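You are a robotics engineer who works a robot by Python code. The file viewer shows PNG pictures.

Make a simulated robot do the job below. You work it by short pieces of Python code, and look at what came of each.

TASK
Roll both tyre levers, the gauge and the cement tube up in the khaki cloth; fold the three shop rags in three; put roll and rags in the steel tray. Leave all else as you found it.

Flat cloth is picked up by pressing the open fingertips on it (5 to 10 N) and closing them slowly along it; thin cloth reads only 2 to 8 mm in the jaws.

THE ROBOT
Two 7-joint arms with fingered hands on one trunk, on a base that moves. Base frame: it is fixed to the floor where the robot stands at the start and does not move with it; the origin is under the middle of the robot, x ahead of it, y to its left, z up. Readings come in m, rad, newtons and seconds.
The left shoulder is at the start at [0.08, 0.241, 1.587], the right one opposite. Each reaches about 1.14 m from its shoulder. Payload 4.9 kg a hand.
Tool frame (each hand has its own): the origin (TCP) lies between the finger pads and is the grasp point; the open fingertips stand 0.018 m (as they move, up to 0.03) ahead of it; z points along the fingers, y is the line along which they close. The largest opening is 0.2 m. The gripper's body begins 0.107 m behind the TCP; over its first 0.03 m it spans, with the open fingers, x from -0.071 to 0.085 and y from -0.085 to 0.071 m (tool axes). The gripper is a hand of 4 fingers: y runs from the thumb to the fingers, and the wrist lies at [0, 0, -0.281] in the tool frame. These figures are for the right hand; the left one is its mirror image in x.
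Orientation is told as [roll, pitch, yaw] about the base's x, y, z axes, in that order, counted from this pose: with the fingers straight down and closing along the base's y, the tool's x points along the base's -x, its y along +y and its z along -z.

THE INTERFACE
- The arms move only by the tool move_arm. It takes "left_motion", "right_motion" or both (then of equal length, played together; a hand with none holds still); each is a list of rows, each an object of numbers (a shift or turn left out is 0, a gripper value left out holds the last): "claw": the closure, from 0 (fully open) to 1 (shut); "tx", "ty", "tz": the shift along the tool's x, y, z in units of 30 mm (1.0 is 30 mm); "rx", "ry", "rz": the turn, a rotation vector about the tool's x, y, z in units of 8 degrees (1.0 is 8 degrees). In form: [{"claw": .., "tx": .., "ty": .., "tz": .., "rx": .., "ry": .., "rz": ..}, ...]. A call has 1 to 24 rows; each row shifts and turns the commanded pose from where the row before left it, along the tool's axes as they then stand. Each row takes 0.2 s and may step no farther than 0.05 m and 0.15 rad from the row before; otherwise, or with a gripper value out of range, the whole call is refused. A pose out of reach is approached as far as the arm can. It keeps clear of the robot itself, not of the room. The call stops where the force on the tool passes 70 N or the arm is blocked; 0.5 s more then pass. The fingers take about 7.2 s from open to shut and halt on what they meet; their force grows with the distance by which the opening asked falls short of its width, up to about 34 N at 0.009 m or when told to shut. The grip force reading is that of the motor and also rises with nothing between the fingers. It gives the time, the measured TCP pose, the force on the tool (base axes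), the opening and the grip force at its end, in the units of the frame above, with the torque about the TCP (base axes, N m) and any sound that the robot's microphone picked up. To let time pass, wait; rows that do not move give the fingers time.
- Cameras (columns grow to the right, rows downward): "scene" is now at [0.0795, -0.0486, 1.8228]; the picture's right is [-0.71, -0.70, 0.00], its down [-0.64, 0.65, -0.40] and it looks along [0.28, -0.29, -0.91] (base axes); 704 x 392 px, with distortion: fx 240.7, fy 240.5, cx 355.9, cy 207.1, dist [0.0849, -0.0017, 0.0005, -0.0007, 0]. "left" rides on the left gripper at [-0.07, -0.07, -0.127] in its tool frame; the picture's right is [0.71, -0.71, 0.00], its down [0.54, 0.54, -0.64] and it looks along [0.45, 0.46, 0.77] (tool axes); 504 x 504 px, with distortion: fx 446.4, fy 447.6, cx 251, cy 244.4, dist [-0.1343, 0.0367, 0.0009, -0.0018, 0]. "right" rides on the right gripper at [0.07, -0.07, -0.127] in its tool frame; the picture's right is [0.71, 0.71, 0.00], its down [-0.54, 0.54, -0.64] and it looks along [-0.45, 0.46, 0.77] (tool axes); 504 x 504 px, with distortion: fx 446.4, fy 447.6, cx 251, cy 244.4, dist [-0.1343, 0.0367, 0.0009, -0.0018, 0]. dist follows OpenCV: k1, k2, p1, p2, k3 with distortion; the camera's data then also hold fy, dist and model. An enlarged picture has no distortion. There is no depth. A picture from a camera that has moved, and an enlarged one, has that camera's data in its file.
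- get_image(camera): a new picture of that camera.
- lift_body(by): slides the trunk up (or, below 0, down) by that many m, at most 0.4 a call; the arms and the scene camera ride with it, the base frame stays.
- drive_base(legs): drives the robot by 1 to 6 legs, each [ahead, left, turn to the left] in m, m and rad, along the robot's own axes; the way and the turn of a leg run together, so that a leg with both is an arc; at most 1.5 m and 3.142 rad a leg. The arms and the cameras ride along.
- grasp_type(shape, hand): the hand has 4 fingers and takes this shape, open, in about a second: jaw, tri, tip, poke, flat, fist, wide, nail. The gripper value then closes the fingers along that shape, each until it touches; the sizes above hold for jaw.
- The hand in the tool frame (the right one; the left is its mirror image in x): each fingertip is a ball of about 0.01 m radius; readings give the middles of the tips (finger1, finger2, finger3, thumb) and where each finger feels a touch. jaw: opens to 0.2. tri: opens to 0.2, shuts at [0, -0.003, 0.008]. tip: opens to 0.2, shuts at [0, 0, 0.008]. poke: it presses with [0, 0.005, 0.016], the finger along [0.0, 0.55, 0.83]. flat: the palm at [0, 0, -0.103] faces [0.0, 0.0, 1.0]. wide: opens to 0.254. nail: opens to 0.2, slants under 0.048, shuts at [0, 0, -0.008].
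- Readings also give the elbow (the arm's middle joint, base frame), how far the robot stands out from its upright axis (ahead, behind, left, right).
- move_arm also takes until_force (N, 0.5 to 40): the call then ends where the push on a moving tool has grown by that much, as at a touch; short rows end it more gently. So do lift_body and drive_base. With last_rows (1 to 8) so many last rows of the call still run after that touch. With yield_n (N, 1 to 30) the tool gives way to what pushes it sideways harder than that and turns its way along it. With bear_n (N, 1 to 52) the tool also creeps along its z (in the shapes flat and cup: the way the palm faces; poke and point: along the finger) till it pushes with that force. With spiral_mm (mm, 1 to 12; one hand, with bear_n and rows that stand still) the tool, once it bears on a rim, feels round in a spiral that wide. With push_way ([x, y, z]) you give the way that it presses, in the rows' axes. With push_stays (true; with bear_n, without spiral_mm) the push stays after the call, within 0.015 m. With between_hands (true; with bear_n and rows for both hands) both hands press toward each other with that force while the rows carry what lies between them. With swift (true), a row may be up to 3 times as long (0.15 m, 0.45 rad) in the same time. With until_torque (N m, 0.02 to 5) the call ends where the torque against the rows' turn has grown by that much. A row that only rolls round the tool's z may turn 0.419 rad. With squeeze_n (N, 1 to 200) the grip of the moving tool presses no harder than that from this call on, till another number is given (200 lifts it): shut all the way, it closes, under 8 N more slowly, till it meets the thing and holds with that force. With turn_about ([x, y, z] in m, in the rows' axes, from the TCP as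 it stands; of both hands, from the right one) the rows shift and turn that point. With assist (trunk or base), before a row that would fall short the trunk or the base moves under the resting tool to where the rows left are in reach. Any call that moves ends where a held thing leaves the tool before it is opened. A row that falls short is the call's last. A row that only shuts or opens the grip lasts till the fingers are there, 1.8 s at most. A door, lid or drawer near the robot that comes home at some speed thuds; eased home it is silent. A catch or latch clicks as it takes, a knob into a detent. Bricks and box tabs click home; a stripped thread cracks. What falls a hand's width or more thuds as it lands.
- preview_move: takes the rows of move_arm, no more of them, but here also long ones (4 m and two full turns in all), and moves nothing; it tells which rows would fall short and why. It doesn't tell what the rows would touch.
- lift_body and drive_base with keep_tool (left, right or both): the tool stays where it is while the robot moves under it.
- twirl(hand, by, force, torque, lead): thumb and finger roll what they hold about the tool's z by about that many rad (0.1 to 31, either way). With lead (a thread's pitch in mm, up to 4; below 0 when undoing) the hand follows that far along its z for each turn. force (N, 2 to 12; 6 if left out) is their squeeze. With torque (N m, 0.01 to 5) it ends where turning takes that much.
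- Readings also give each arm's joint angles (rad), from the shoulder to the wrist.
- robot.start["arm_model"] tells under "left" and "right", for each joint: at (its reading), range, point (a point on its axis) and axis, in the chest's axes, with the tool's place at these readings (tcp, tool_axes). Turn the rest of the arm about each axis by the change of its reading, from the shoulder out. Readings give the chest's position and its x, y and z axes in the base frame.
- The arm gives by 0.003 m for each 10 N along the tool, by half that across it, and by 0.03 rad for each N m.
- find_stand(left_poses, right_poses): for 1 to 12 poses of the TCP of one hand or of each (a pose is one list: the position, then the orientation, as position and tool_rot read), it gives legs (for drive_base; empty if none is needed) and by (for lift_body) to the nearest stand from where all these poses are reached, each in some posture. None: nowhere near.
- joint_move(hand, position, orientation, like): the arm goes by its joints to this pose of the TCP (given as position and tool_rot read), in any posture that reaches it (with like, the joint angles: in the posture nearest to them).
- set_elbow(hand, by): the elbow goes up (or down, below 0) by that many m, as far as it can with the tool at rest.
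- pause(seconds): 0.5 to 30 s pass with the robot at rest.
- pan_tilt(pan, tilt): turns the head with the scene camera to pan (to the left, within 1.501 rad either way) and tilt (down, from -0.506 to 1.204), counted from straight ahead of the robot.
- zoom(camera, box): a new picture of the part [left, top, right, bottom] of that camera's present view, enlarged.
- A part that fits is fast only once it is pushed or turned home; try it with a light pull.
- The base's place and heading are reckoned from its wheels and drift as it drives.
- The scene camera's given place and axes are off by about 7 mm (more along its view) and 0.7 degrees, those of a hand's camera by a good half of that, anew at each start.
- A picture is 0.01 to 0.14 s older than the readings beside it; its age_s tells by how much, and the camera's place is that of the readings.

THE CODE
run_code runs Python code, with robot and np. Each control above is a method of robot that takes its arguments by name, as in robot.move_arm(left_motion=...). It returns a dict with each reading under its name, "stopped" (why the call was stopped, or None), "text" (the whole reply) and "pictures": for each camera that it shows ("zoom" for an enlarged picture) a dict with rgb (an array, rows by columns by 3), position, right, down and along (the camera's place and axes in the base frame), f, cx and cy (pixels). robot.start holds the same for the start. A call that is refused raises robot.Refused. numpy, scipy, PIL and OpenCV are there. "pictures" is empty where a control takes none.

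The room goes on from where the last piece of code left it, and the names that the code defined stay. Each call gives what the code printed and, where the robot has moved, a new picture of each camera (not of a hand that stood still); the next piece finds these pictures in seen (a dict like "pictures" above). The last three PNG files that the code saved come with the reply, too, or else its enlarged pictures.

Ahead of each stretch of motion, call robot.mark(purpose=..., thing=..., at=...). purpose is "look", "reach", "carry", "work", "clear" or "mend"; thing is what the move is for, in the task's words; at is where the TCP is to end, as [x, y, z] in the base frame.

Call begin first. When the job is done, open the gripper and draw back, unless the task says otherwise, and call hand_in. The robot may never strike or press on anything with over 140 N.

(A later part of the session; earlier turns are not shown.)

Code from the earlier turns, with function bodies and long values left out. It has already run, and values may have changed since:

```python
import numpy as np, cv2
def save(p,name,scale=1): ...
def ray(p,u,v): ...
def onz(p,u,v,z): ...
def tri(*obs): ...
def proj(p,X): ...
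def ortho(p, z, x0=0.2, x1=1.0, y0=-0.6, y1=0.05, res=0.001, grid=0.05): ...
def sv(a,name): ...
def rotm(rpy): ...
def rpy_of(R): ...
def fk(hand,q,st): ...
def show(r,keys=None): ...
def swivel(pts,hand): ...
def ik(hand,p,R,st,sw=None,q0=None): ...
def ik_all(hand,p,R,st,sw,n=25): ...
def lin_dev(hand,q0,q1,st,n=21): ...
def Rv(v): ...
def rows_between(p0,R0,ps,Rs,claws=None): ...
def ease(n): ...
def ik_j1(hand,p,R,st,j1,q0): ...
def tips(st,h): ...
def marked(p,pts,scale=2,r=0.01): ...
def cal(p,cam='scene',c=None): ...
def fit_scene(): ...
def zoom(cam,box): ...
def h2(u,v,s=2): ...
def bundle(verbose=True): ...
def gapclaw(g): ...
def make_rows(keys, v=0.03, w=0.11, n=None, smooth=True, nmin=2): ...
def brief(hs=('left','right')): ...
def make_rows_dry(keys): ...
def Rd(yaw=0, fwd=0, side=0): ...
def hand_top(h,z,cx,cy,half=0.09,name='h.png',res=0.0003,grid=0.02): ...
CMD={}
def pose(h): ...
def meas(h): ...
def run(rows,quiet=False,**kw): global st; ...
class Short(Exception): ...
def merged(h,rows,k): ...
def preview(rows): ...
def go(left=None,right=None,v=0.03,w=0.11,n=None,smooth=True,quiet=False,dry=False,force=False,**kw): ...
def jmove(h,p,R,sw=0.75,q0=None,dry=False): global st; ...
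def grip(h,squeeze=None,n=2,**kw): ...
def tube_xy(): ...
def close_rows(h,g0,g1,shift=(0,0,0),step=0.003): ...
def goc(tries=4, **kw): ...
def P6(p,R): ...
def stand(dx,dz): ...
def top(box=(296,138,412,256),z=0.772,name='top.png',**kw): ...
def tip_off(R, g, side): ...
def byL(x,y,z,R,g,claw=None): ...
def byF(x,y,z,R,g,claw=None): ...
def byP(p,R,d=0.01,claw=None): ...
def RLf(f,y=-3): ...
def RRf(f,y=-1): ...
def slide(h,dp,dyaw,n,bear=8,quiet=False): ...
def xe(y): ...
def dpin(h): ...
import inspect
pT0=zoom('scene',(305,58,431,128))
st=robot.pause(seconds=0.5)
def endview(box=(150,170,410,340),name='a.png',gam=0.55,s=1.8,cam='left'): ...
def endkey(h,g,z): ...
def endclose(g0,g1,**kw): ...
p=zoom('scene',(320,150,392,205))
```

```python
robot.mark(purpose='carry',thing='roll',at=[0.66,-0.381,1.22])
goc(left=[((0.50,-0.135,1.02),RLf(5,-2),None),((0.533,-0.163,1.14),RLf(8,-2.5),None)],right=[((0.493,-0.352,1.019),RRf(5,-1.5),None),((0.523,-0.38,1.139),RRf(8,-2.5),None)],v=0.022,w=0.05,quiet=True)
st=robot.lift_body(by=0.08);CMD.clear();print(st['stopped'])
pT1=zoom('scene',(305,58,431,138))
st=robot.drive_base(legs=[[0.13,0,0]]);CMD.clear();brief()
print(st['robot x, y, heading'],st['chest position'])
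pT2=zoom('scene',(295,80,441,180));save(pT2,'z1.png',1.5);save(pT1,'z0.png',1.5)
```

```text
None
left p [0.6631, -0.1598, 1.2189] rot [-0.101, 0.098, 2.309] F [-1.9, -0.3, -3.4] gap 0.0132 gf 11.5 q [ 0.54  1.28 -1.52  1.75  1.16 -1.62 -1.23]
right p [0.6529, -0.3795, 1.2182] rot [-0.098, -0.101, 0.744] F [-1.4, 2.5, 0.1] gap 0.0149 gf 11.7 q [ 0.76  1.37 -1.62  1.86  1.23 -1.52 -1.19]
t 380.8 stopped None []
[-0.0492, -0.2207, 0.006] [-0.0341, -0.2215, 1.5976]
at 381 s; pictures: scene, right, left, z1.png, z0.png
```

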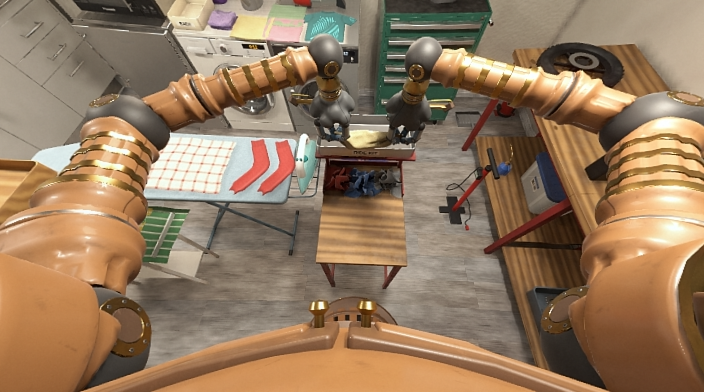

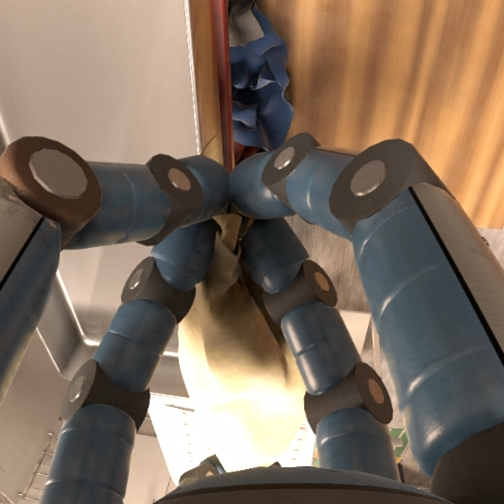

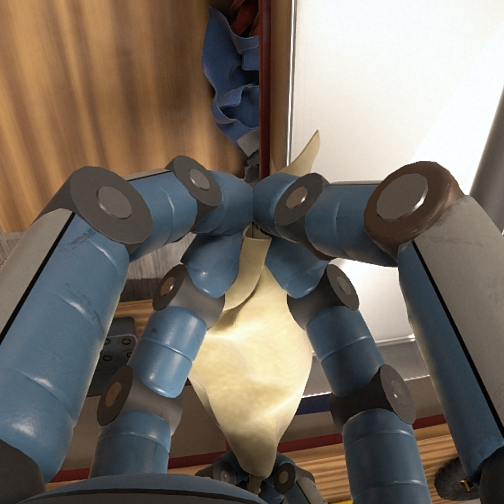

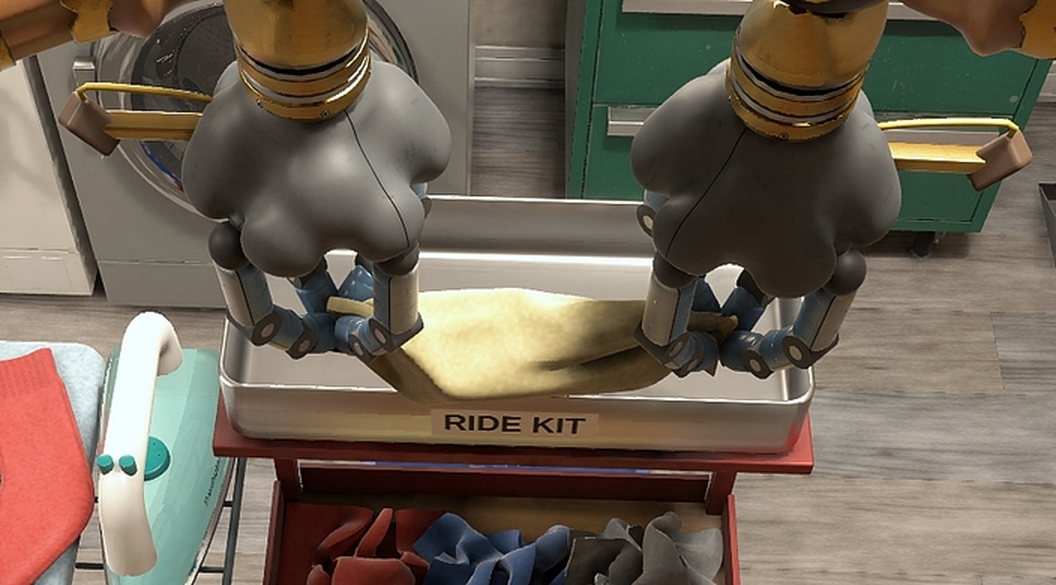

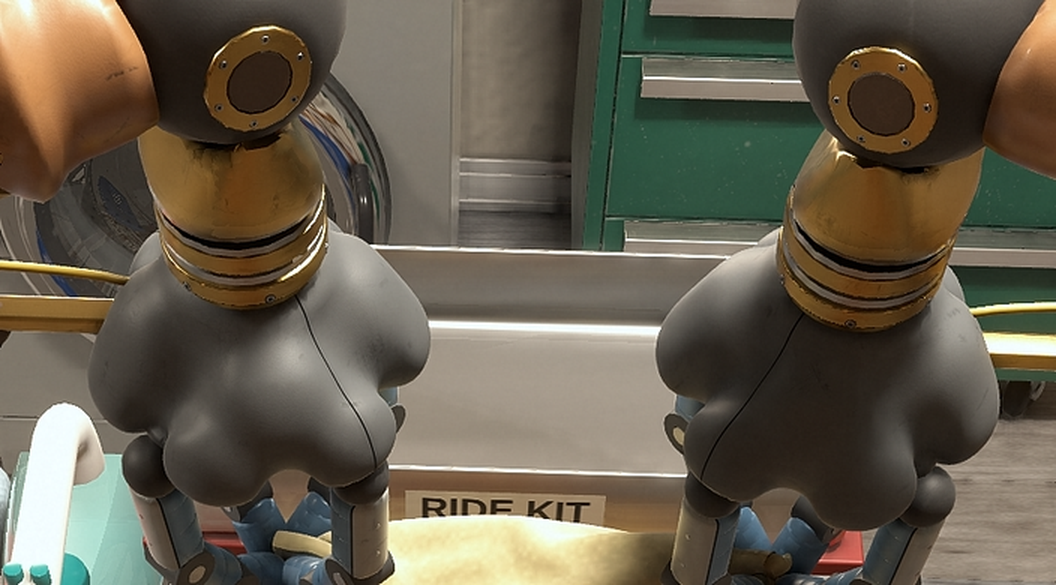

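```python
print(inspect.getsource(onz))
pl=cal(seen['left'],'left');pr=cal(seen['right'],'right')
for z in(1.10,1.115,1.13):
    print('z',z)
    print(' R near',[np.round(onz(pr,uv,z),4) for uv in((185,2),(193,135))],' L near',[np.round(onz(pl,uv,z),4) for uv in((294,2),(291,160))])
    print(' S near',[np.round(onz(pT2,np.array(uv)/1.5,z),4) for uv in((245,389),(790,402))],' S far',[np.round(onz(pT2,np.array(uv)/1.5,z),4) for uv in((430,197),(640,202))])
    print(' S left',[np.round(onz(pT2,np.array(uv)/1.5,z),4) for uv in((221,372),(226,322))],' S right',[np.round(onz(pT2,np.array(uv)/1.5,z),4) for uv in((811,385),(806,312))])
    print(' S0 near',[np.round(onz(pT0,uv,z),4) for uv in((85,257),(605,271))],'far',[np.round(onz(pT0,uv,z),4) for uv in((100,91),(595,104))],'l',[np.round(onz(pT0,uv,z),4) for uv in((60,240),(80,105))],'r',[np.round(onz(pT0,uv,z),4) for uv in((626,255),(610,118))])
for z in(1.05,1.065,1.08):
    print('z',z,'near bottom',[np.round(onz(pT2,np.array(uv)/1.5,z),4) for uv in((250,438),(790,452))],'far floor',[np.round(onz(pT2,np.array(uv)/1.5,z),4) for uv in((430,262),(650,268))])
```

```text
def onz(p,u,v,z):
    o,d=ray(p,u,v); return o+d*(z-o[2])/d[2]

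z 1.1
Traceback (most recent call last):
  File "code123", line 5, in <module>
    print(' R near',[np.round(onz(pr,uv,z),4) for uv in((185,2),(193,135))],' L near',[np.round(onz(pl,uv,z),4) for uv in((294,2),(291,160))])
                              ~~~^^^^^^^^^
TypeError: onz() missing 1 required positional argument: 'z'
at 381 s; pictures: none, as the robot has not moved
```

```python
def oz(p,uvs,z,s=1): return [np.round(onz(p,u/s,v/s,z)[:2],4).tolist() for u,v in uvs]
for z in(1.10,1.115,1.13):
    print('z',z)
    print(' R near',oz(pr,((185,2),(193,135)),z),' L near',oz(pl,((294,2),(291,160)),z))
    print(' S near',oz(pT2,((245,389),(790,402)),z,1.5),' S far',oz(pT2,((430,197),(640,202)),z,1.5))
    print(' S left',oz(pT2,((221,372),(226,322)),z,1.5),' S right',oz(pT2,((811,385),(806,312)),z,1.5))
    print(' S0 near',oz(pT0,((85,257),(605,271)),z),'far',oz(pT0,((100,91),(595,104)),z),'l',oz(pT0,((60,240),(80,105)),z),'r',oz(pT0,((626,255),(610,118)),z))
for z in(1.05,1.065,1.08):
    print('z',z,'near bottom',oz(pT2,((250,438),(790,452)),z,1.5),'far floor',oz(pT2,((430,262),(650,268)),z,1.5))
```

```text
z 1.1
 R near [[0.6893, -0.4308], [0.6944, -0.3547]]  L near [[0.6996, -0.1098], [0.6984, -0.2039]]
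 S near [[0.7065, -0.0882], [0.6983, -0.4489]]  S far [[0.8849, -0.2088], [0.8813, -0.3597]]
 S left [[0.7209, -0.0712], [0.765, -0.0712]]  S right [[0.7129, -0.4644], [0.7774, -0.468]]
 S0 near [[0.7145, -0.0908], [0.7038, -0.4525]] far [[0.894, -0.0899], [0.8828, -0.4639]] l [[0.7314, -0.0721], [0.8775, -0.076]] r [[0.7198, -0.4689], [0.8667, -0.4735]]
z 1.115
 R near [[0.6849, -0.4335], [0.6897, -0.3621]]  L near [[0.6962, -0.1069], [0.695, -0.1952]]
 S near [[0.6935, -0.091], [0.6855, -0.4444]]  S far [[0.8683, -0.2092], [0.8648, -0.357]]
 S left [[0.7077, -0.0743], [0.7508, -0.0743]]  S right [[0.6998, -0.4596], [0.763, -0.4631]]
 S0 near [[0.6968, -0.0939], [0.6863, -0.4474]] far [[0.8723, -0.093], [0.8613, -0.4586]] l [[0.7133, -0.0756], [0.8562, -0.0794]] r [[0.702, -0.4635], [0.8456, -0.468]]
z 1.13
 R near [[0.6805, -0.4363], [0.6849, -0.3696]]  L near [[0.6928, -0.1039], [0.6917, -0.1865]]
 S near [[0.6805, -0.0938], [0.6727, -0.44]]  S far [[0.8518, -0.2095], [0.8483, -0.3543]]
 S left [[0.6944, -0.0775], [0.7367, -0.0775]]  S right [[0.6867, -0.4548], [0.7486, -0.4582]]
 S0 near [[0.6791, -0.0969], [0.6689, -0.4424]] far [[0.8505, -0.0961], [0.8398, -0.4532]] l [[0.6952, -0.0791], [0.8348, -0.0827]] r [[0.6842, -0.458], [0.8244, -0.4624]]
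z 1.05 near bottom [[0.7062, -0.0855], [0.6969, -0.4593]] far floor [[0.8726, -0.2084], [0.868, -0.3724]]
z 1.065 near bottom [[0.694, -0.0881], [0.6849, -0.4549]] far floor [[0.8573, -0.2088], [0.8528, -0.3696]]
z 1.08 near bottom [[0.6819, -0.0908], [0.6729, -0.4506]] far floor [[0.842, -0.2091], [0.8376, -0.3669]]
at 381 s; pictures: none, as the robot has not moved
```

```python
robot.mark(purpose='carry',thing='roll',at=[0.824,-0.377,1.093])
path=[(0.73,1.205,12),(0.762,1.165,16),(0.772,1.125,19),(0.80,1.103,23),(0.826,1.091,27)]
L=[byP((x+0.003,-0.159,z),RLf(f,-2),0.006) for x,z,f in path]
Rr=[byP((x-0.003,-0.3765,z),RRf(f,-2),0.006) for x,z,f in path]
go(left=L,right=Rr,v=0.014,dry=True)
goc(left=L,right=Rr,v=0.014)
p=zoom('scene',(305,85,431,165));save(p,'z1.png',1.5)
```

```text
rows 19 every row is in reach
left fingertips at the last pose, as now bent (base frame): [[0.819, -0.152, 1.088], [0.818, -0.167, 1.088], [0.837, -0.167, 1.097], [0.835, -0.152, 1.096]]
right fingertips at the last pose, as now bent (base frame): [[0.812, -0.385, 1.088], [0.812, -0.365, 1.087], [0.831, -0.368, 1.097], [0.829, -0.386, 1.096]]
left p [0.8248, -0.1592, 1.0972] rot [-0.342, 0.328, 2.266] F [-2.4, 0.0, -4.4] gap 0.0132 gf 12.2 q [ 0.42  1.17 -1.61  1.34  0.78 -1.16 -1.34]
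right p [0.8182, -0.3768, 1.0971] rot [-0.342, -0.33, 0.806] F [-1.9, 1.8, 1.8] gap 0.0149 gf 12.7 q [ 0.61  1.22 -1.72  1.44  0.82 -1.12 -1.29]
t 386.3 stopped None ["left joints allow a turn about the tool's z of: [1.92, -5.061]", "right joints allow a turn about the tool's z of: [5.061, -2.094]"]
at 386 s; pictures: scene, right, left, z1.png
```

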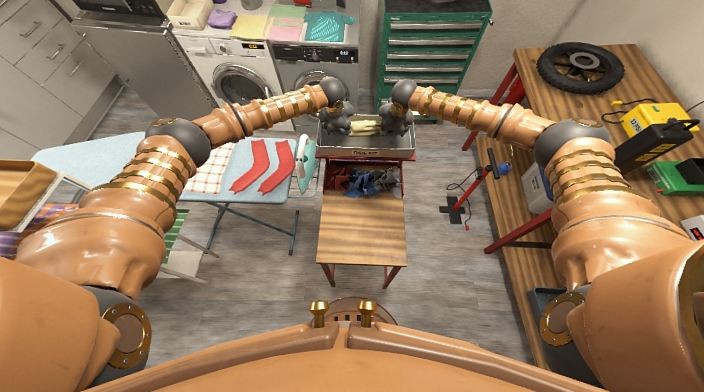

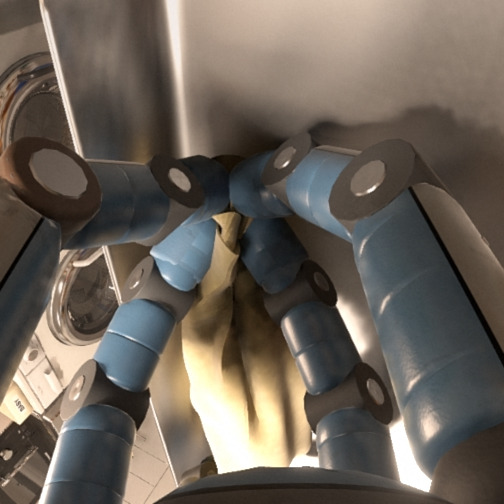

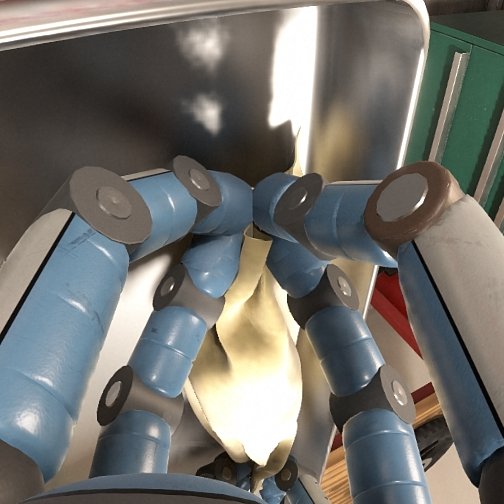

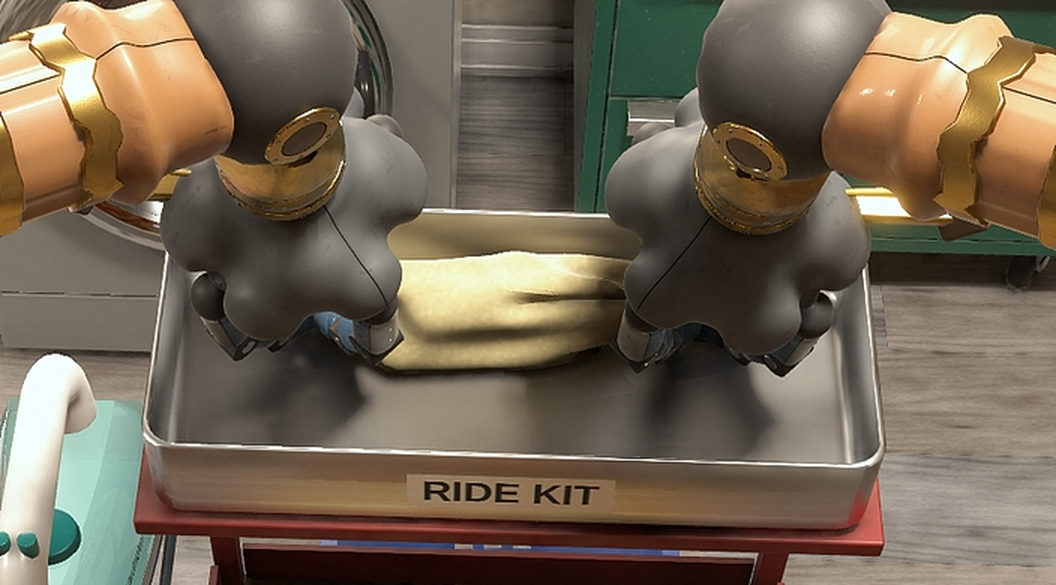

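```python
print('near side',oz(p,((390,372),(520,372),(600,350)),1.068,1.5),'far top',oz(p,((400,258),(520,252),(620,258)),1.09,1.5),'rim far',oz(p,((430,209),(600,214)),1.114,1.5),'near',oz(p,((165,445),(860,465)),1.114,1.5))
e0=endview((150,180,400,500),'a.png',1.3,1.8);e1=endview((120,180,370,500),'b.png',1.2,1.8,cam='right')
print(tips(st,'left'),tips(st,'right'))
```

```text
near side [[0.7925, -0.2008], [0.7932, -0.2747], [0.8102, -0.3208]] far top [[0.8582, -0.2059], [0.8635, -0.2749], [0.8593, -0.3323]] rim far [[0.8709, -0.223], [0.8679, -0.319]] near [[0.6979, -0.0857], [0.6874, -0.4473]]
[[ 0.8193 -0.1515  1.0875]
 [ 0.818  -0.1661  1.0873]
 [ 0.8369 -0.1677  1.0963]
 [ 0.835  -0.1518  1.095 ]] [[ 0.8125 -0.3853  1.0875]
 [ 0.8119 -0.3666  1.0866]
 [ 0.8315 -0.3686  1.0963]
 [ 0.8292 -0.3861  1.0963]]
at 386 s; pictures: a.png, b.png
```

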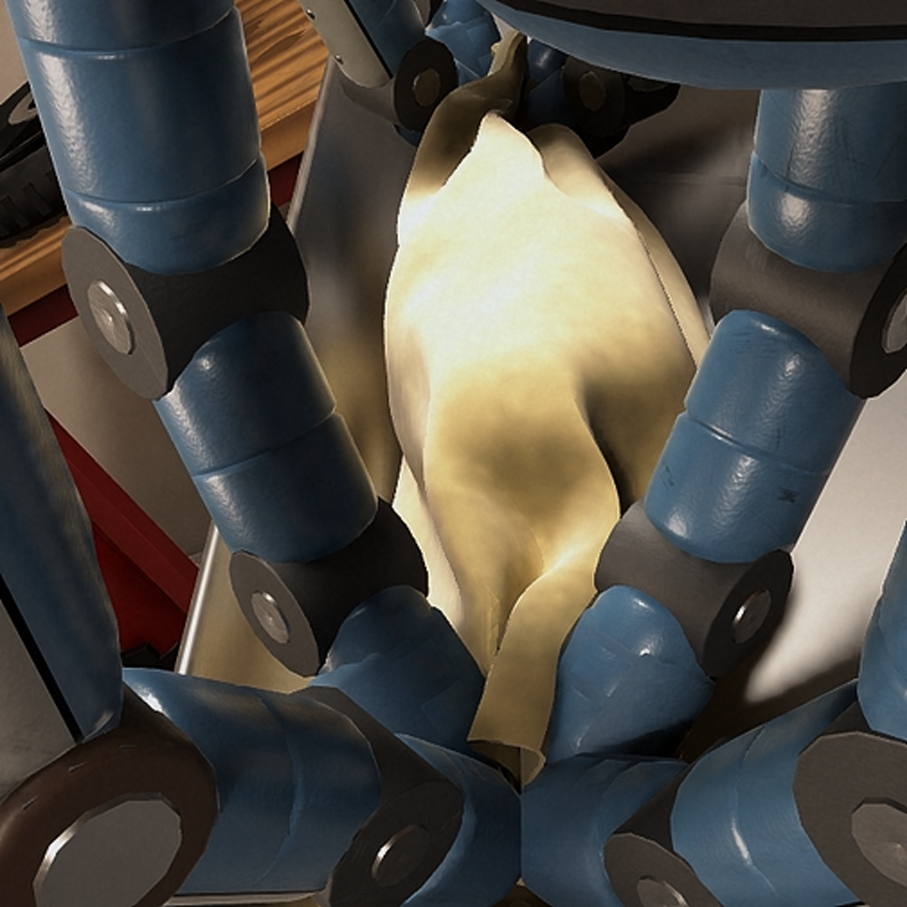

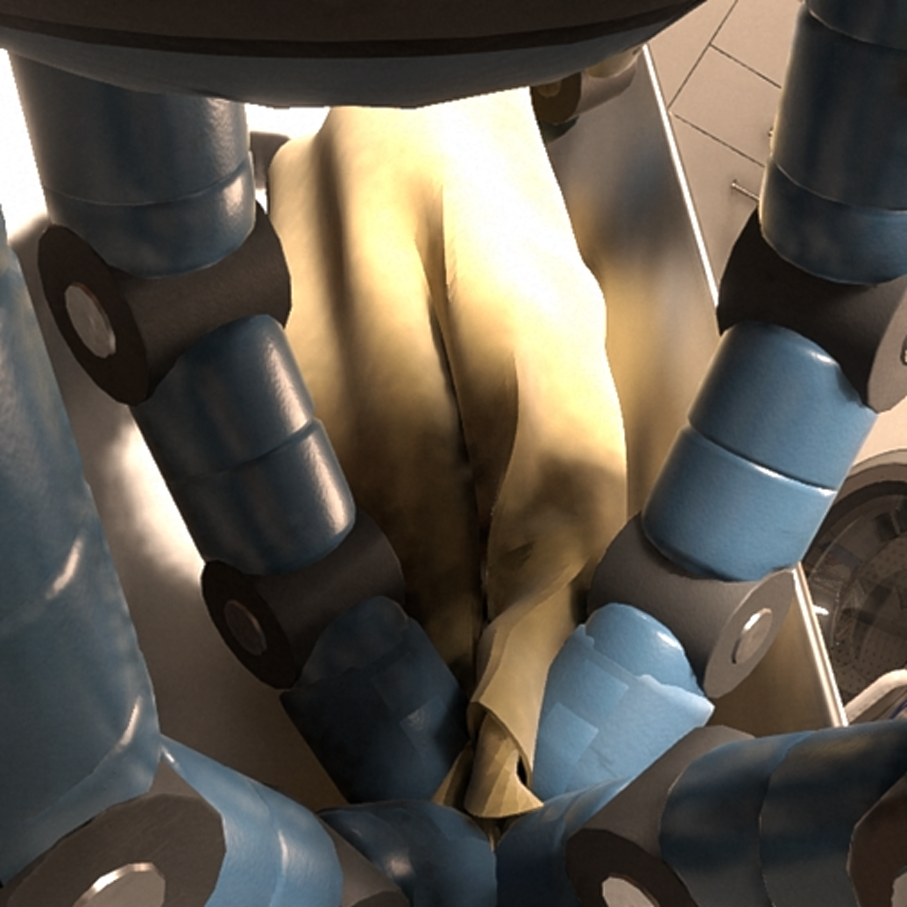

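```python
robot.mark(purpose='clear',thing='roll',at=[0.62,-0.40,1.2])
c=gapclaw(0.032)
path=[(0.826,1.084,27,None),(0.823,1.086,27,c),(0.821,1.10,27,c),(0.80,1.15,24,c),(0.74,1.19,20,c)]
L=[byP((x+0.003,-0.159,z),RLf(f,-2),0.006,cc) for x,z,f,cc in path]
Rr=[byP((x-0.003,-0.3765,z),RRf(f,-2),0.006,cc) for x,z,f,cc in path]
goc(left=L[:2],right=Rr[:2],v=0.01,quiet=True)
print(st['left_finger_gap'],st['right_finger_gap'],st['left_wrist_force'],st['right_wrist_force'])
goc(left=L[2:],right=Rr[2:],v=0.016)
p=zoom('scene',(305,85,431,165));save(p,'z1.png',1.5)
```

```text
0.0329 0.0336 [-3.4, -0.7, -1.6] [0.2, 0.4, 4.1]
left p [0.7395, -0.1594, 1.197] rot [-0.255, 0.25, 2.292] F [-1.7, -0.3, -4.5] gap 0.0314 gf 0.0 q [ 0.52  1.26 -1.56  1.65  0.94 -1.44 -1.26]
right p [0.7338, -0.3768, 1.1958] rot [-0.253, -0.246, 0.78] F [0.3, 1.6, 0.5] gap 0.0317 gf 0.1 q [ 0.71  1.34 -1.66  1.74  1.01 -1.36 -1.22]
t 391.1 stopped None ["left joints allow a turn about the tool's z of: [1.92, -6.109]", "right joints allow a turn about the tool's z of: [6.109, -1.92]"]
at 391 s; pictures: scene, right, left, z1.png
```

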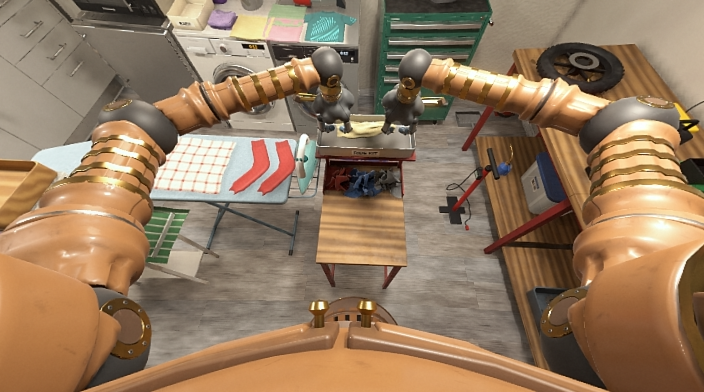

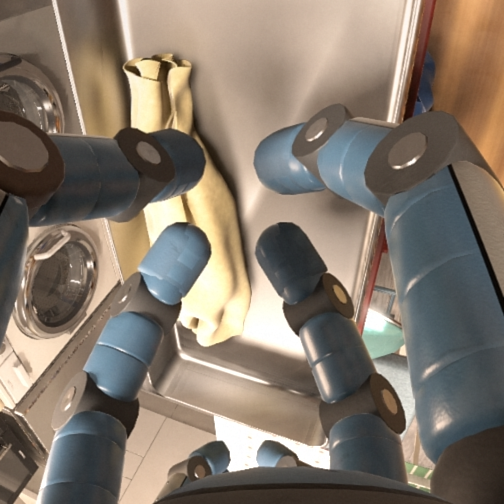

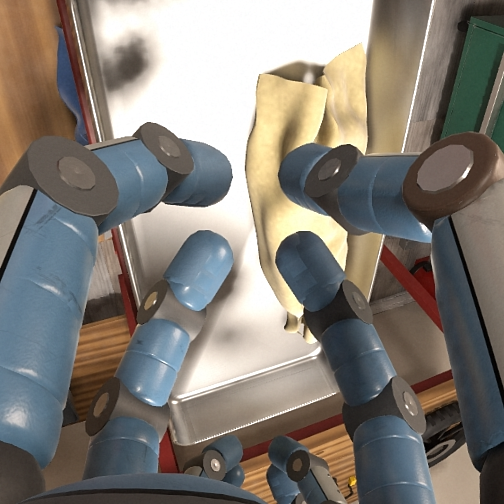

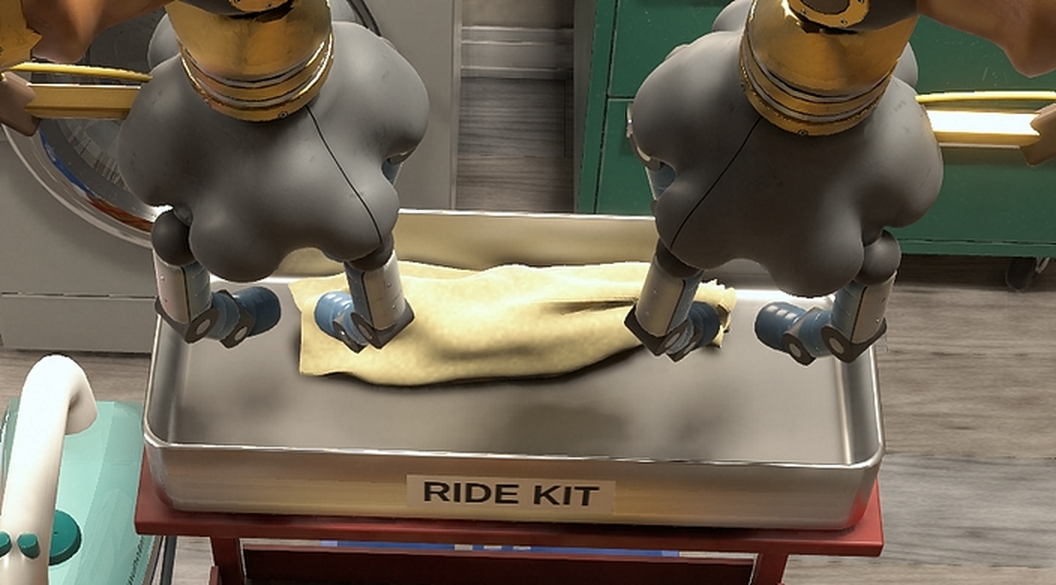

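```python
e0=endview((225,20,400,200),'a.png',1.6,1.6);e1=endview((90,25,250,190),'b.png',1.3,1.6,cam='right')
print('near side',oz(p,((302,373),(390,384),(520,378),(600,358),(720,345)),1.068,1.5))
pr0=top(box=(315,158,411,208),z=0.785,x0=0.6,x1=0.9,y0=-0.5,y1=-0.04,res=0.0004)
```

```text
near side [[0.7921, -0.1507], [0.7843, -0.2009], [0.7894, -0.2747], [0.8049, -0.3207], [0.8154, -0.3902]]
at 391 s; pictures: a.png, b.png, top.png
```

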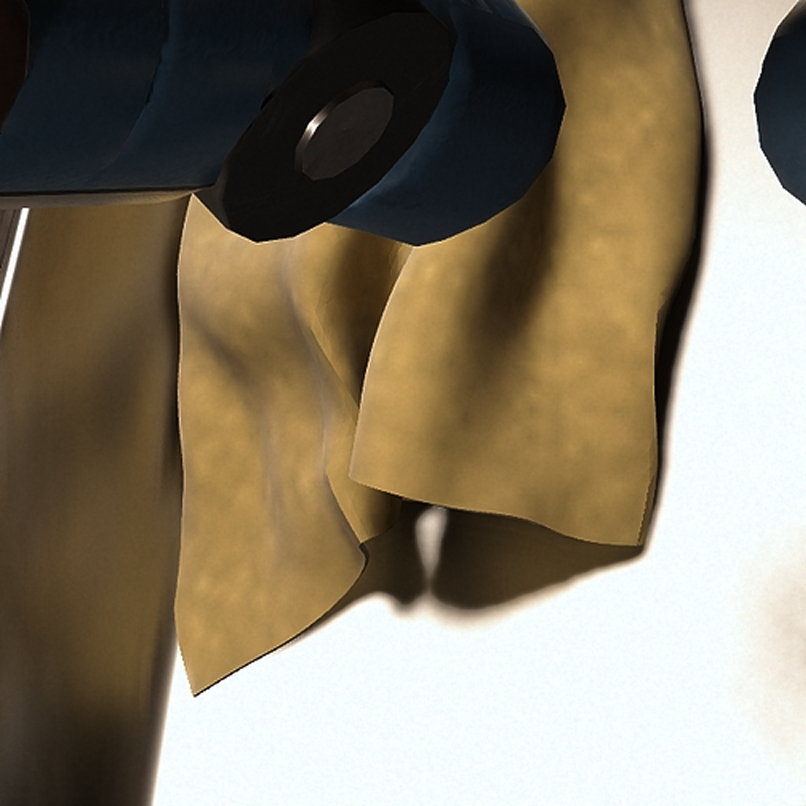

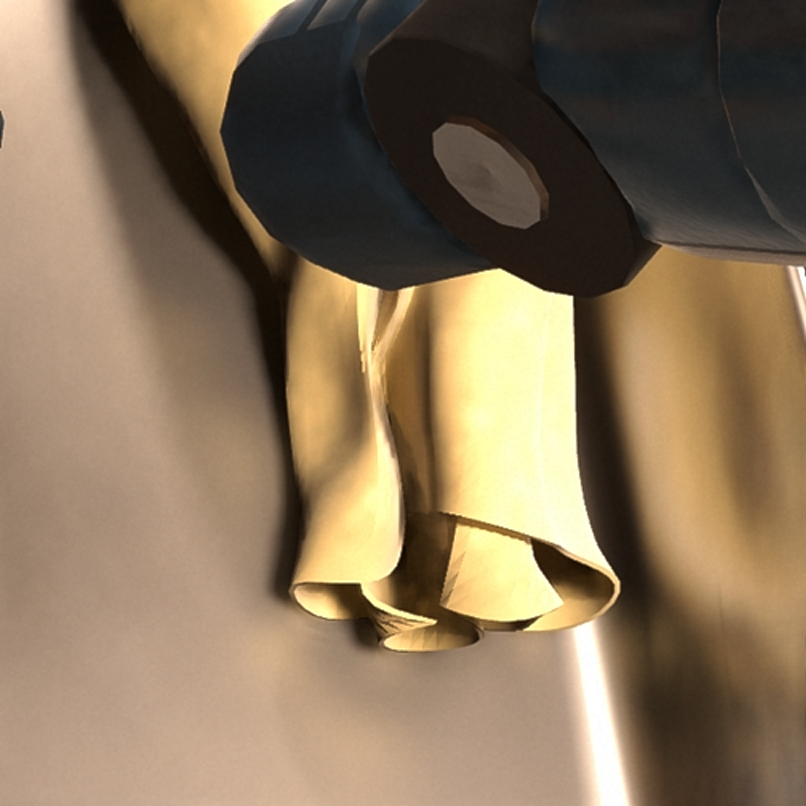

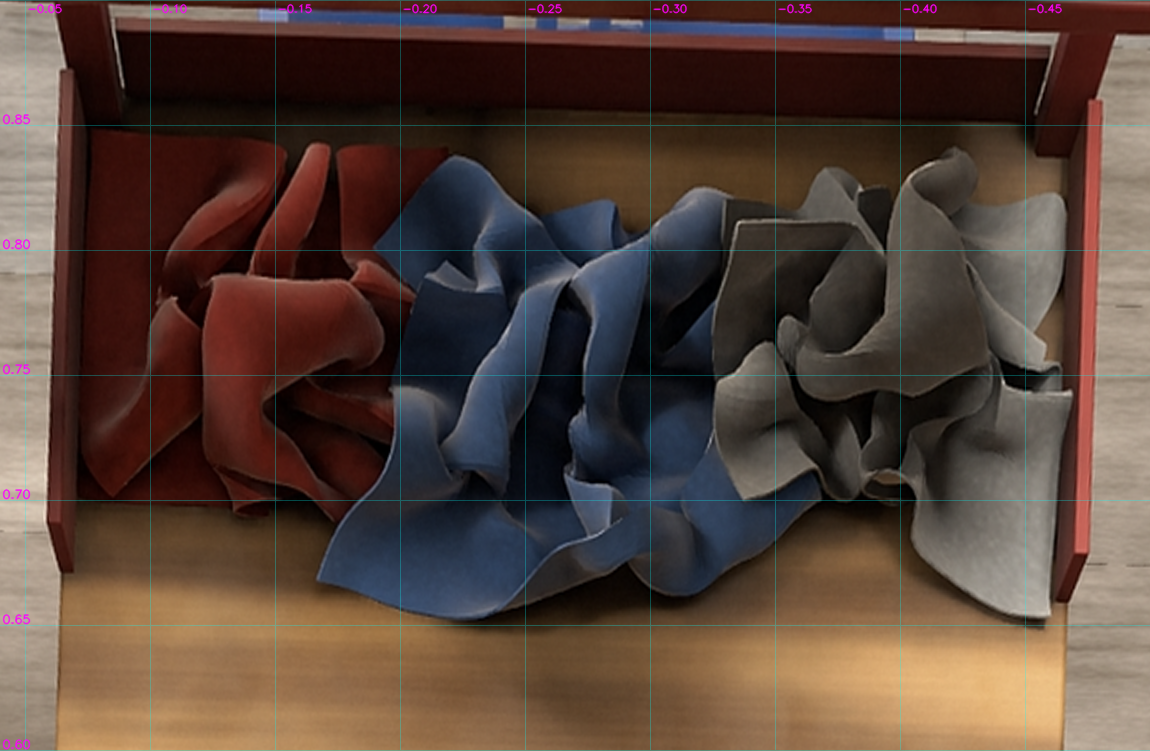

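```python
robot.mark(purpose='reach',thing='grey shop rag',at=[0.59,-0.43,0.87])
st=robot.drive_base(legs=[[-0.13,0,0]]);CMD.clear();print(st['stopped'],st['robot x, y, heading'])
st=robot.lift_body(by=-0.065);CMD.clear();print(st['stopped'],st['chest position'])
L=[((0.57,-0.19,1.0),RLf(30,-2),gapclaw(0.05)),((0.60,-0.225,0.865),RLf(40,-2),gapclaw(0.066))]
Rr=[((0.57,-0.40,1.0),RRf(30,-2),gapclaw(0.05)),((0.60,-0.425,0.865),RRf(40,-2),gapclaw(0.066))]
go(left=L,right=Rr,v=0.03,dry=True)
go(left=L,right=Rr,v=0.03)
pl=cal(robot.get_image(camera='left')['pictures']['left'],'left');pr=cal(robot.get_image(camera='right')['pictures']['right'],'right')
```

```text
None [-0.1763, -0.2214, 0.009]
None [-0.1697, -0.2225, 1.5332]
rows 11 every row is in reach
left fingertips at the last pose, as now bent (base frame): [[0.591, -0.207, 0.846], [0.59, -0.244, 0.845], [0.618, -0.245, 0.869], [0.618, -0.209, 0.869]]
right fingertips at the last pose, as now bent (base frame): [[0.59, -0.443, 0.846], [0.592, -0.406, 0.846], [0.62, -0.407, 0.87], [0.618, -0.444, 0.87]]
left p [0.5996, -0.2257, 0.8635] rot [-0.534, 0.475, 2.189] F [-1.7, -0.7, -4.1] gap 0.0662 gf 0.0 q [ 0.39  0.88 -1.83  1.34  0.17 -1.02 -0.91]
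right p [0.5999, -0.4255, 0.8649] rot [-0.532, -0.47, 0.885] F [0.1, 1.9, 2.5] gap 0.0655 gf 0.1 q [ 0.85  0.96 -2.01  1.51  0.18 -0.9  -0.98]
t 397.1 stopped None ["left joints allow a turn about the tool's z of: [2.793, -4.712]", "right joints allow a turn about the tool's z of: [5.061, -2.793]"]
at 397 s; pictures: scene, right, left
```

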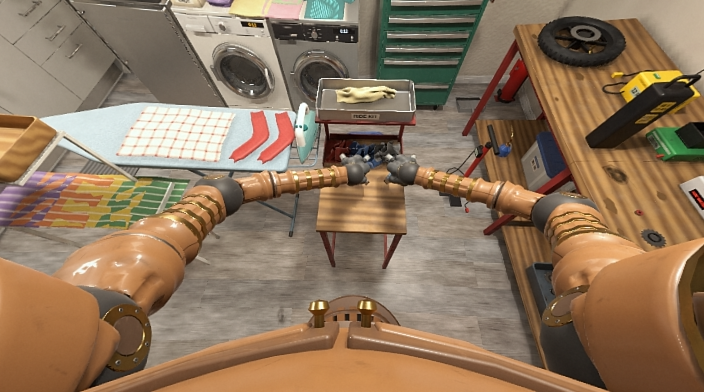

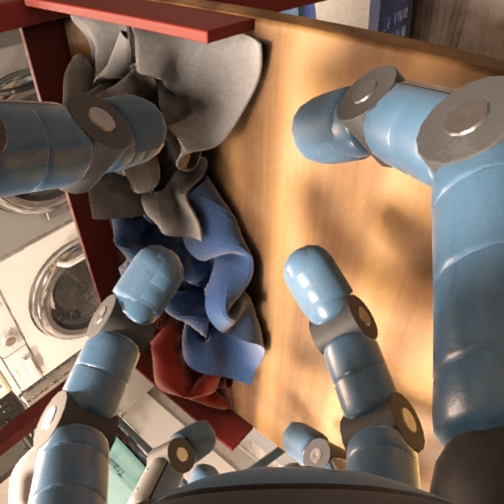

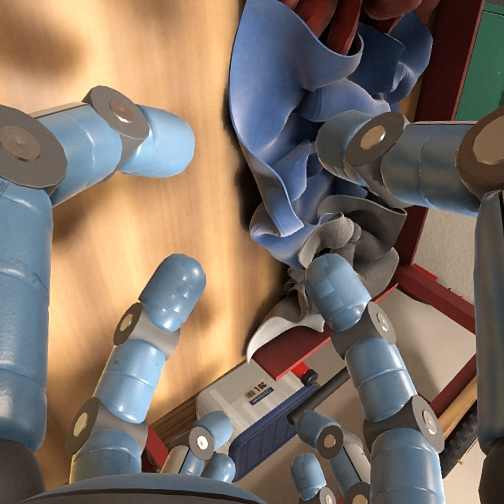

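```python
SZ={'left':(504,504),'right':(504,504),'scene':(704,392)}
def look(cam,X,half=0.1,W=700,H=None,gam='auto',base=None):
    H=H or W
    b=base or cal(robot.get_image(camera=cam)['pictures'][cam],cam)
    o=np.array(b['position']);a=np.array(X,float)-o;d=np.linalg.norm(a);a/=d
    up=np.array([0,0,1.]) if abs(a[2])<0.93 else np.array([1.,0,0])
    r=np.cross(a,up);r/=np.linalg.norm(r);dn=np.cross(a,r);f=W/2*d/half
    u,v=np.meshgrid(np.arange(W)-W/2,np.arange(H)-H/2)
    D=a+u[...,None]/f*r+v[...,None]/f*dn;D/=np.linalg.norm(D,axis=2,keepdims=True);P=o+D.reshape(-1,3)
    okk=(D.reshape(-1,3)@np.array(b['along']))>(0.72 if cam!='scene' else 0.45)
    uv=proj(b,P)[okk];w,h=SZ[cam]
    x0,y0=np.maximum(uv.min(0),0);x1,y1=np.minimum(uv.max(0),(w,h))
    z=zoom(cam,(int(x0),int(y0),int(np.ceil(x1)),int(np.ceil(y1)))) if (x1-x0<0.8*w or y1-y0<0.8*h) else b
    m=proj(z,P).astype(np.float32);m[~okk]=-10
    im=cv2.remap(z['rgb'],m[:,0].reshape(H,W),m[:,1].reshape(H,W),cv2.INTER_CUBIC).astype(float)/255
    if gam=='auto':
        c=im[H//3:2*H//3,W//3:2*W//3].max(2);c=c[c>0];gam=np.clip(np.log(0.55)/np.log(np.clip(np.median(c) if c.size else .5,0.05,0.9)),0.5,1.5)
    im=np.ascontiguousarray((np.clip(im,0,1)**gam*255).astype(np.uint8))
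    for t in range(100,W,100): cv2.line(im,(t,0),(t,6),(255,255,0),1);cv2.putText(im,str(t),(t-12,17),0,0.35,(255,255,0),1,cv2.LINE_AA)
    for t in range(100,H,100): cv2.line(im,(0,t),(6,t),(255,255,0),1);cv2.putText(im,str(t),(8,t+4),0,0.35,(255,255,0),1,cv2.LINE_AA)
    return dict(rgb=im,position=o,right=r,down=dn,along=a,f=f,cx=W/2,cy=H/2)
def dots(p,pts,col=(0,255,0),r=4):
    im=p['rgb'].copy()
    for i,(u,v) in enumerate(proj(p,pts)):
        if abs(u)<5000 and abs(v)<5000: cv2.circle(im,(int(round(u)),int(round(v))),r,col,1,cv2.LINE_AA)
    return im
A=look('right',(0.70,-0.33,0.79),0.16,1000,700);B=look('left',(0.70,-0.30,0.79),0.14,1000,700);C=look('scene',(0.74,-0.27,0.79),0.22,1100,600)
sv(A['rgb'],'a.png');sv(B['rgb'],'b.png');sv(C['rgb'],'c.png')
```

```text
at 397 s; pictures: a.png, b.png, c.png
```

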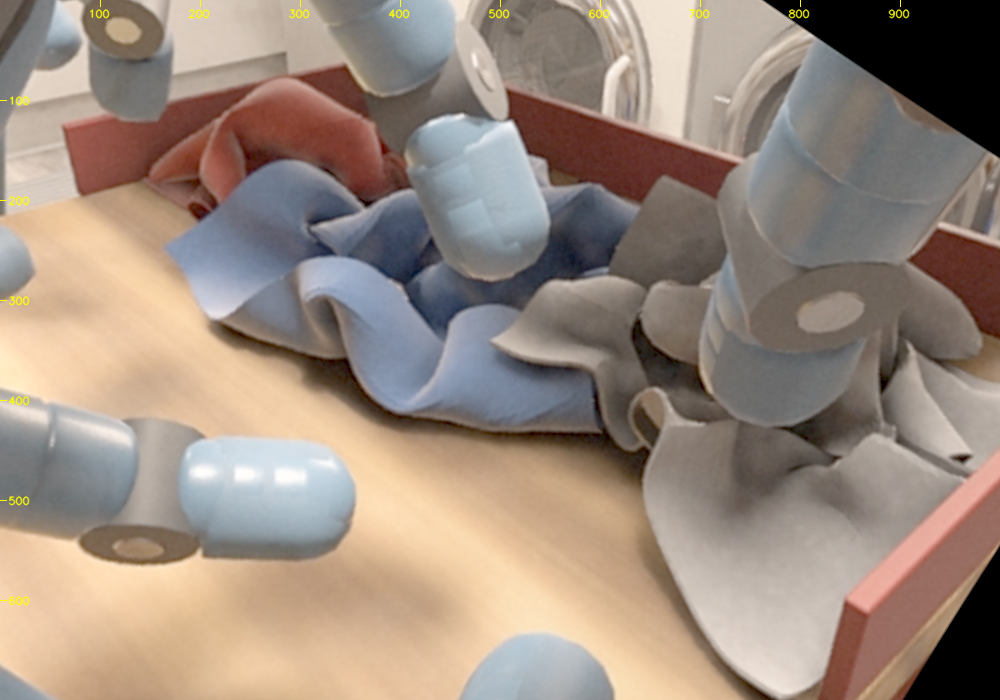

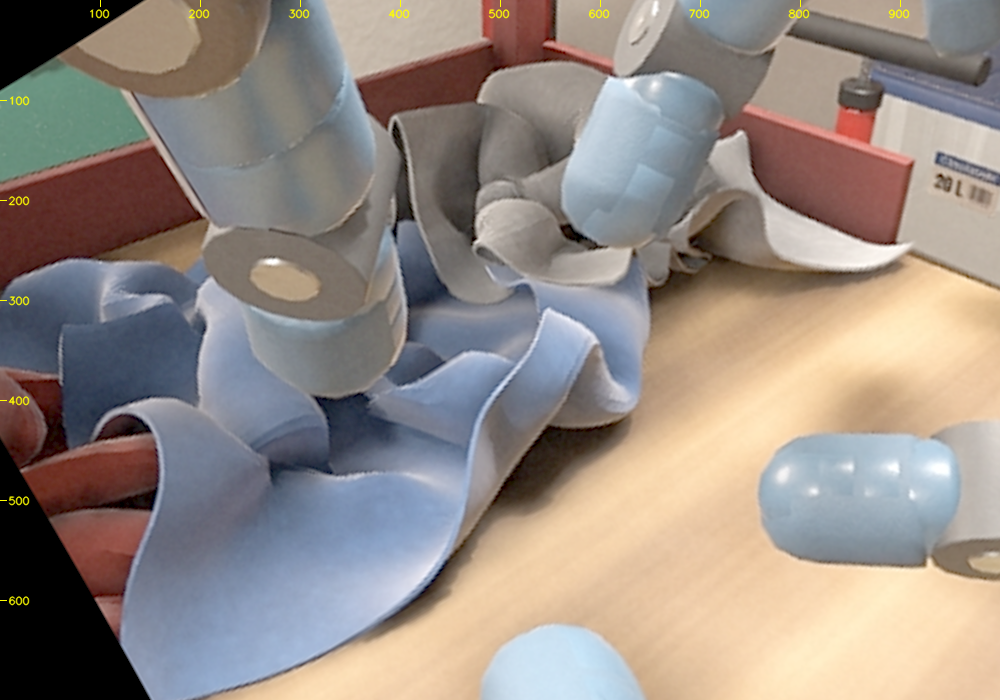

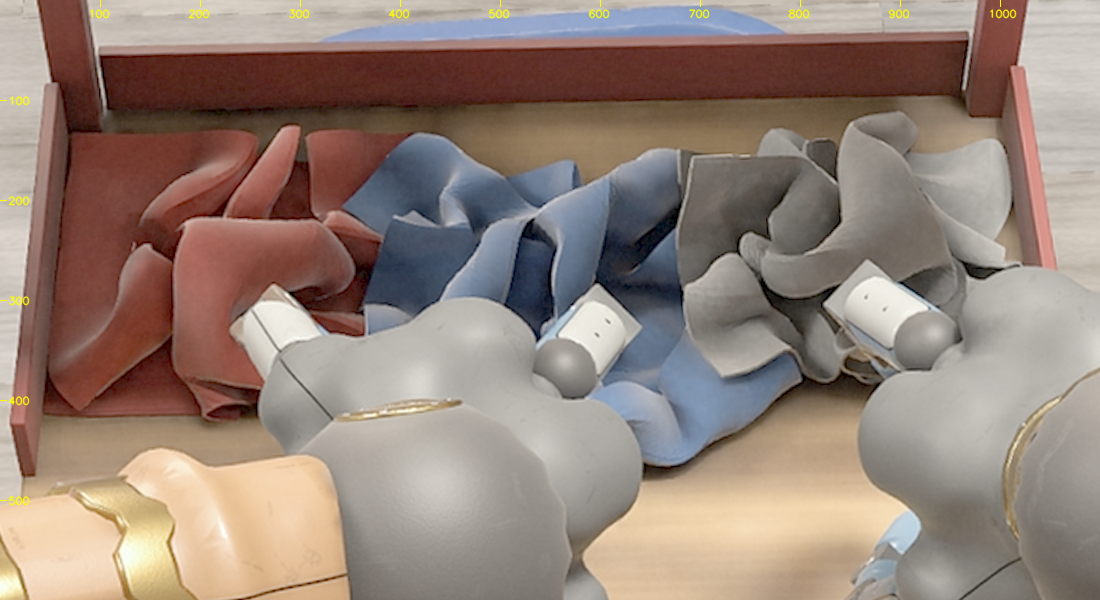

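```python
gNL=tri((A,492,342),(B,625,281),(C,724,376));print('grey NL',gNL)
def o2p(p,x,y,z): return (p,*proj(p,[x,y,z])[0])
print('grey NR',tri((B,914,243),o2p(pr0,0.654,-0.4595,0.785)))
print('grey front kink',tri((A,596,364),(C,790,351)))
print('grey left bump',tri((A,548,282),(B,476,243),(C,684,290)))
print('blue NL',tri((A,166,247),o2p(pr0,0.668,-0.167,0.785)))
print('blue NR',tri((A,602,432),(C,803,380)))
print('blue front high',tri((A,300,262),(B,547,310)))
print('blue bump near grey',tri((A,470,308),(B,528,281)))
print('rail end',tri((A,866,613),(B,913,162)),tri((A,846,600),(B,907,165)))
D=look('right',(0.68,-0.42,0.785),0.07,900,700);sv(D['rgb'],'a.png')
```

```text
grey NL (array([ 0.6883, -0.3369,  0.8017]), [0.0012, 0.0015, 0.0021])
grey NR (array([ 0.6571, -0.4608,  0.7793]), [0.0001, 0.0001])
grey front kink (array([ 0.7064, -0.363 ,  0.7957]), [0.0015, 0.0015])
grey left bump (array([ 0.732 , -0.3224,  0.8017]), [0.002, 0.0014, 0.0007])
blue NL (array([ 0.6702, -0.1667,  0.7806]), [0.0003, 0.0003])
blue NR (array([ 0.7057, -0.369 ,  0.7752]), [0.0001, 0.0001])
blue front high (array([ 0.6633, -0.2825,  0.8222]), [0.0049, 0.0049])
blue bump near grey (array([ 0.7025, -0.3156,  0.8017]), [0.003, 0.003])
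rail end (array([ 0.6676, -0.4705,  0.8028]), [0.0005, 0.0005]) (array([ 0.6676, -0.4659,  0.8032]), [0.0005, 0.0005])
at 397 s; pictures: a.png
```

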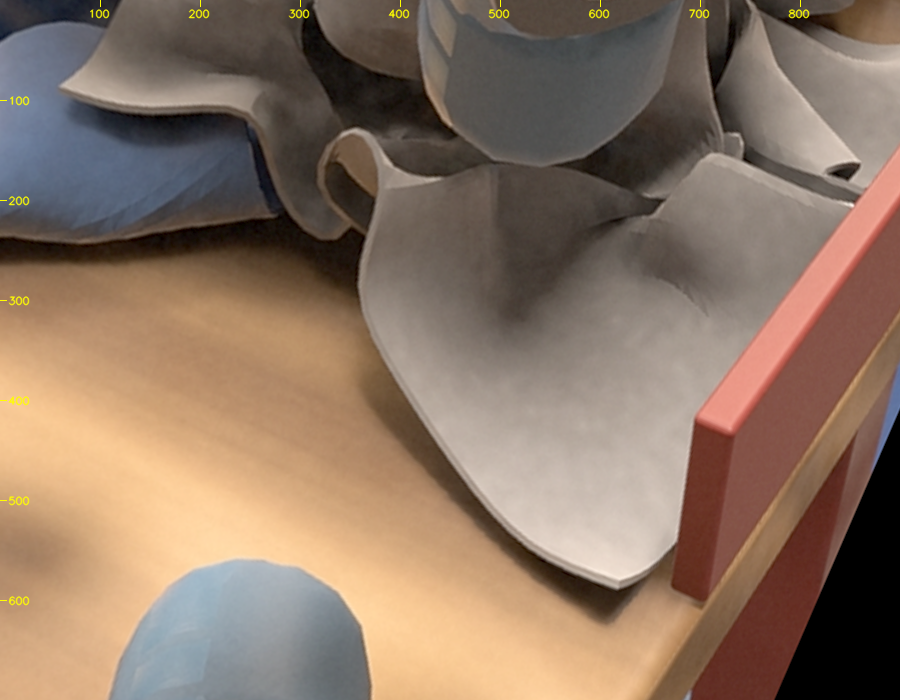

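```python
gc=np.array([0.688,-0.337,0.802])
def U(a): return np.array([np.cos(np.radians(a)),np.sin(np.radians(a)),0])
def low(p,R,g,u,claw=None):  # key that puts the lower pair of tips at p
    return (np.array(p,float)-tip_off(R,g,-np.array(u)*0.5+[0,0,-1]),R,gapclaw(g) if claw is None else claw)
for yw,f in((-15,48),(-25,48),(-20,52)):
    R=RLf(f,yw);u=U(yw)
    k=low(gc+0.012*u+[0,0,-0.011],R,0.025,u)
    for dz in(0,-0.05):
        q,e,_=ik('left',k[0],R,stand(0,dz),0.75,st['left_joint angles']);print(yw,f,dz,np.round(q,2),round(e,4))
    go(left=[low(gc-0.03*u+[0,0,-0.008],R,0.03,u),k],right=[((0.57,-0.52,0.87),RRf(40,20),None)]*2,dry=True)
```

```text
-15 48 0 [-0.35  0.8  -0.83  0.28 -0.22 -0.32 -1.26] 0.0
-15 48 -0.05 [-0.12  0.72 -1.    0.73 -0.07 -0.58 -1.41] 0.0
rows 7 every row is in reach
left fingertips at the last pose, as now bent (base frame): [[0.697, -0.308, 0.78], [0.681, -0.367, 0.78], [0.721, -0.377, 0.826], [0.737, -0.319, 0.825]]
right fingertips at the last pose, as now bent (base frame): [[0.563, -0.554, 0.844], [0.543, -0.497, 0.843], [0.586, -0.481, 0.883], [0.607, -0.538, 0.883]]
-25 48 0 [-0.26  0.77 -0.87  0.37  0.19 -0.24 -1.8 ] 0.0
-25 48 -0.05 [-0.05  0.71 -1.01  0.75  0.17 -0.47 -1.77] 0.0
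rows 7 every row is in reach
left fingertips at the last pose, as now bent (base frame): [[0.702, -0.31, 0.78], [0.676, -0.366, 0.78], [0.713, -0.383, 0.826], [0.739, -0.328, 0.825]]
right fingertips at the last pose, as now bent (base frame): [[0.563, -0.554, 0.844], [0.543, -0.497, 0.843], [0.586, -0.481, 0.883], [0.607, -0.538, 0.883]]
-20 52 0 [-0.27  0.74 -0.88  0.39 -0.34 -0.25 -1.21] 0.0
-20 52 -0.05 [-0.06  0.68 -1.03  0.77 -0.11 -0.47 -1.44] 0.0
rows 7 every row is in reach
left fingertips at the last pose, as now bent (base frame): [[0.7, -0.31, 0.78], [0.68, -0.367, 0.78], [0.715, -0.379, 0.828], [0.736, -0.322, 0.828]]
right fingertips at the last pose, as now bent (base frame): [[0.563, -0.554, 0.844], [0.543, -0.497, 0.843], [0.586, -0.481, 0.883], [0.607, -0.539, 0.883]]
at 397 s; pictures: scene
```

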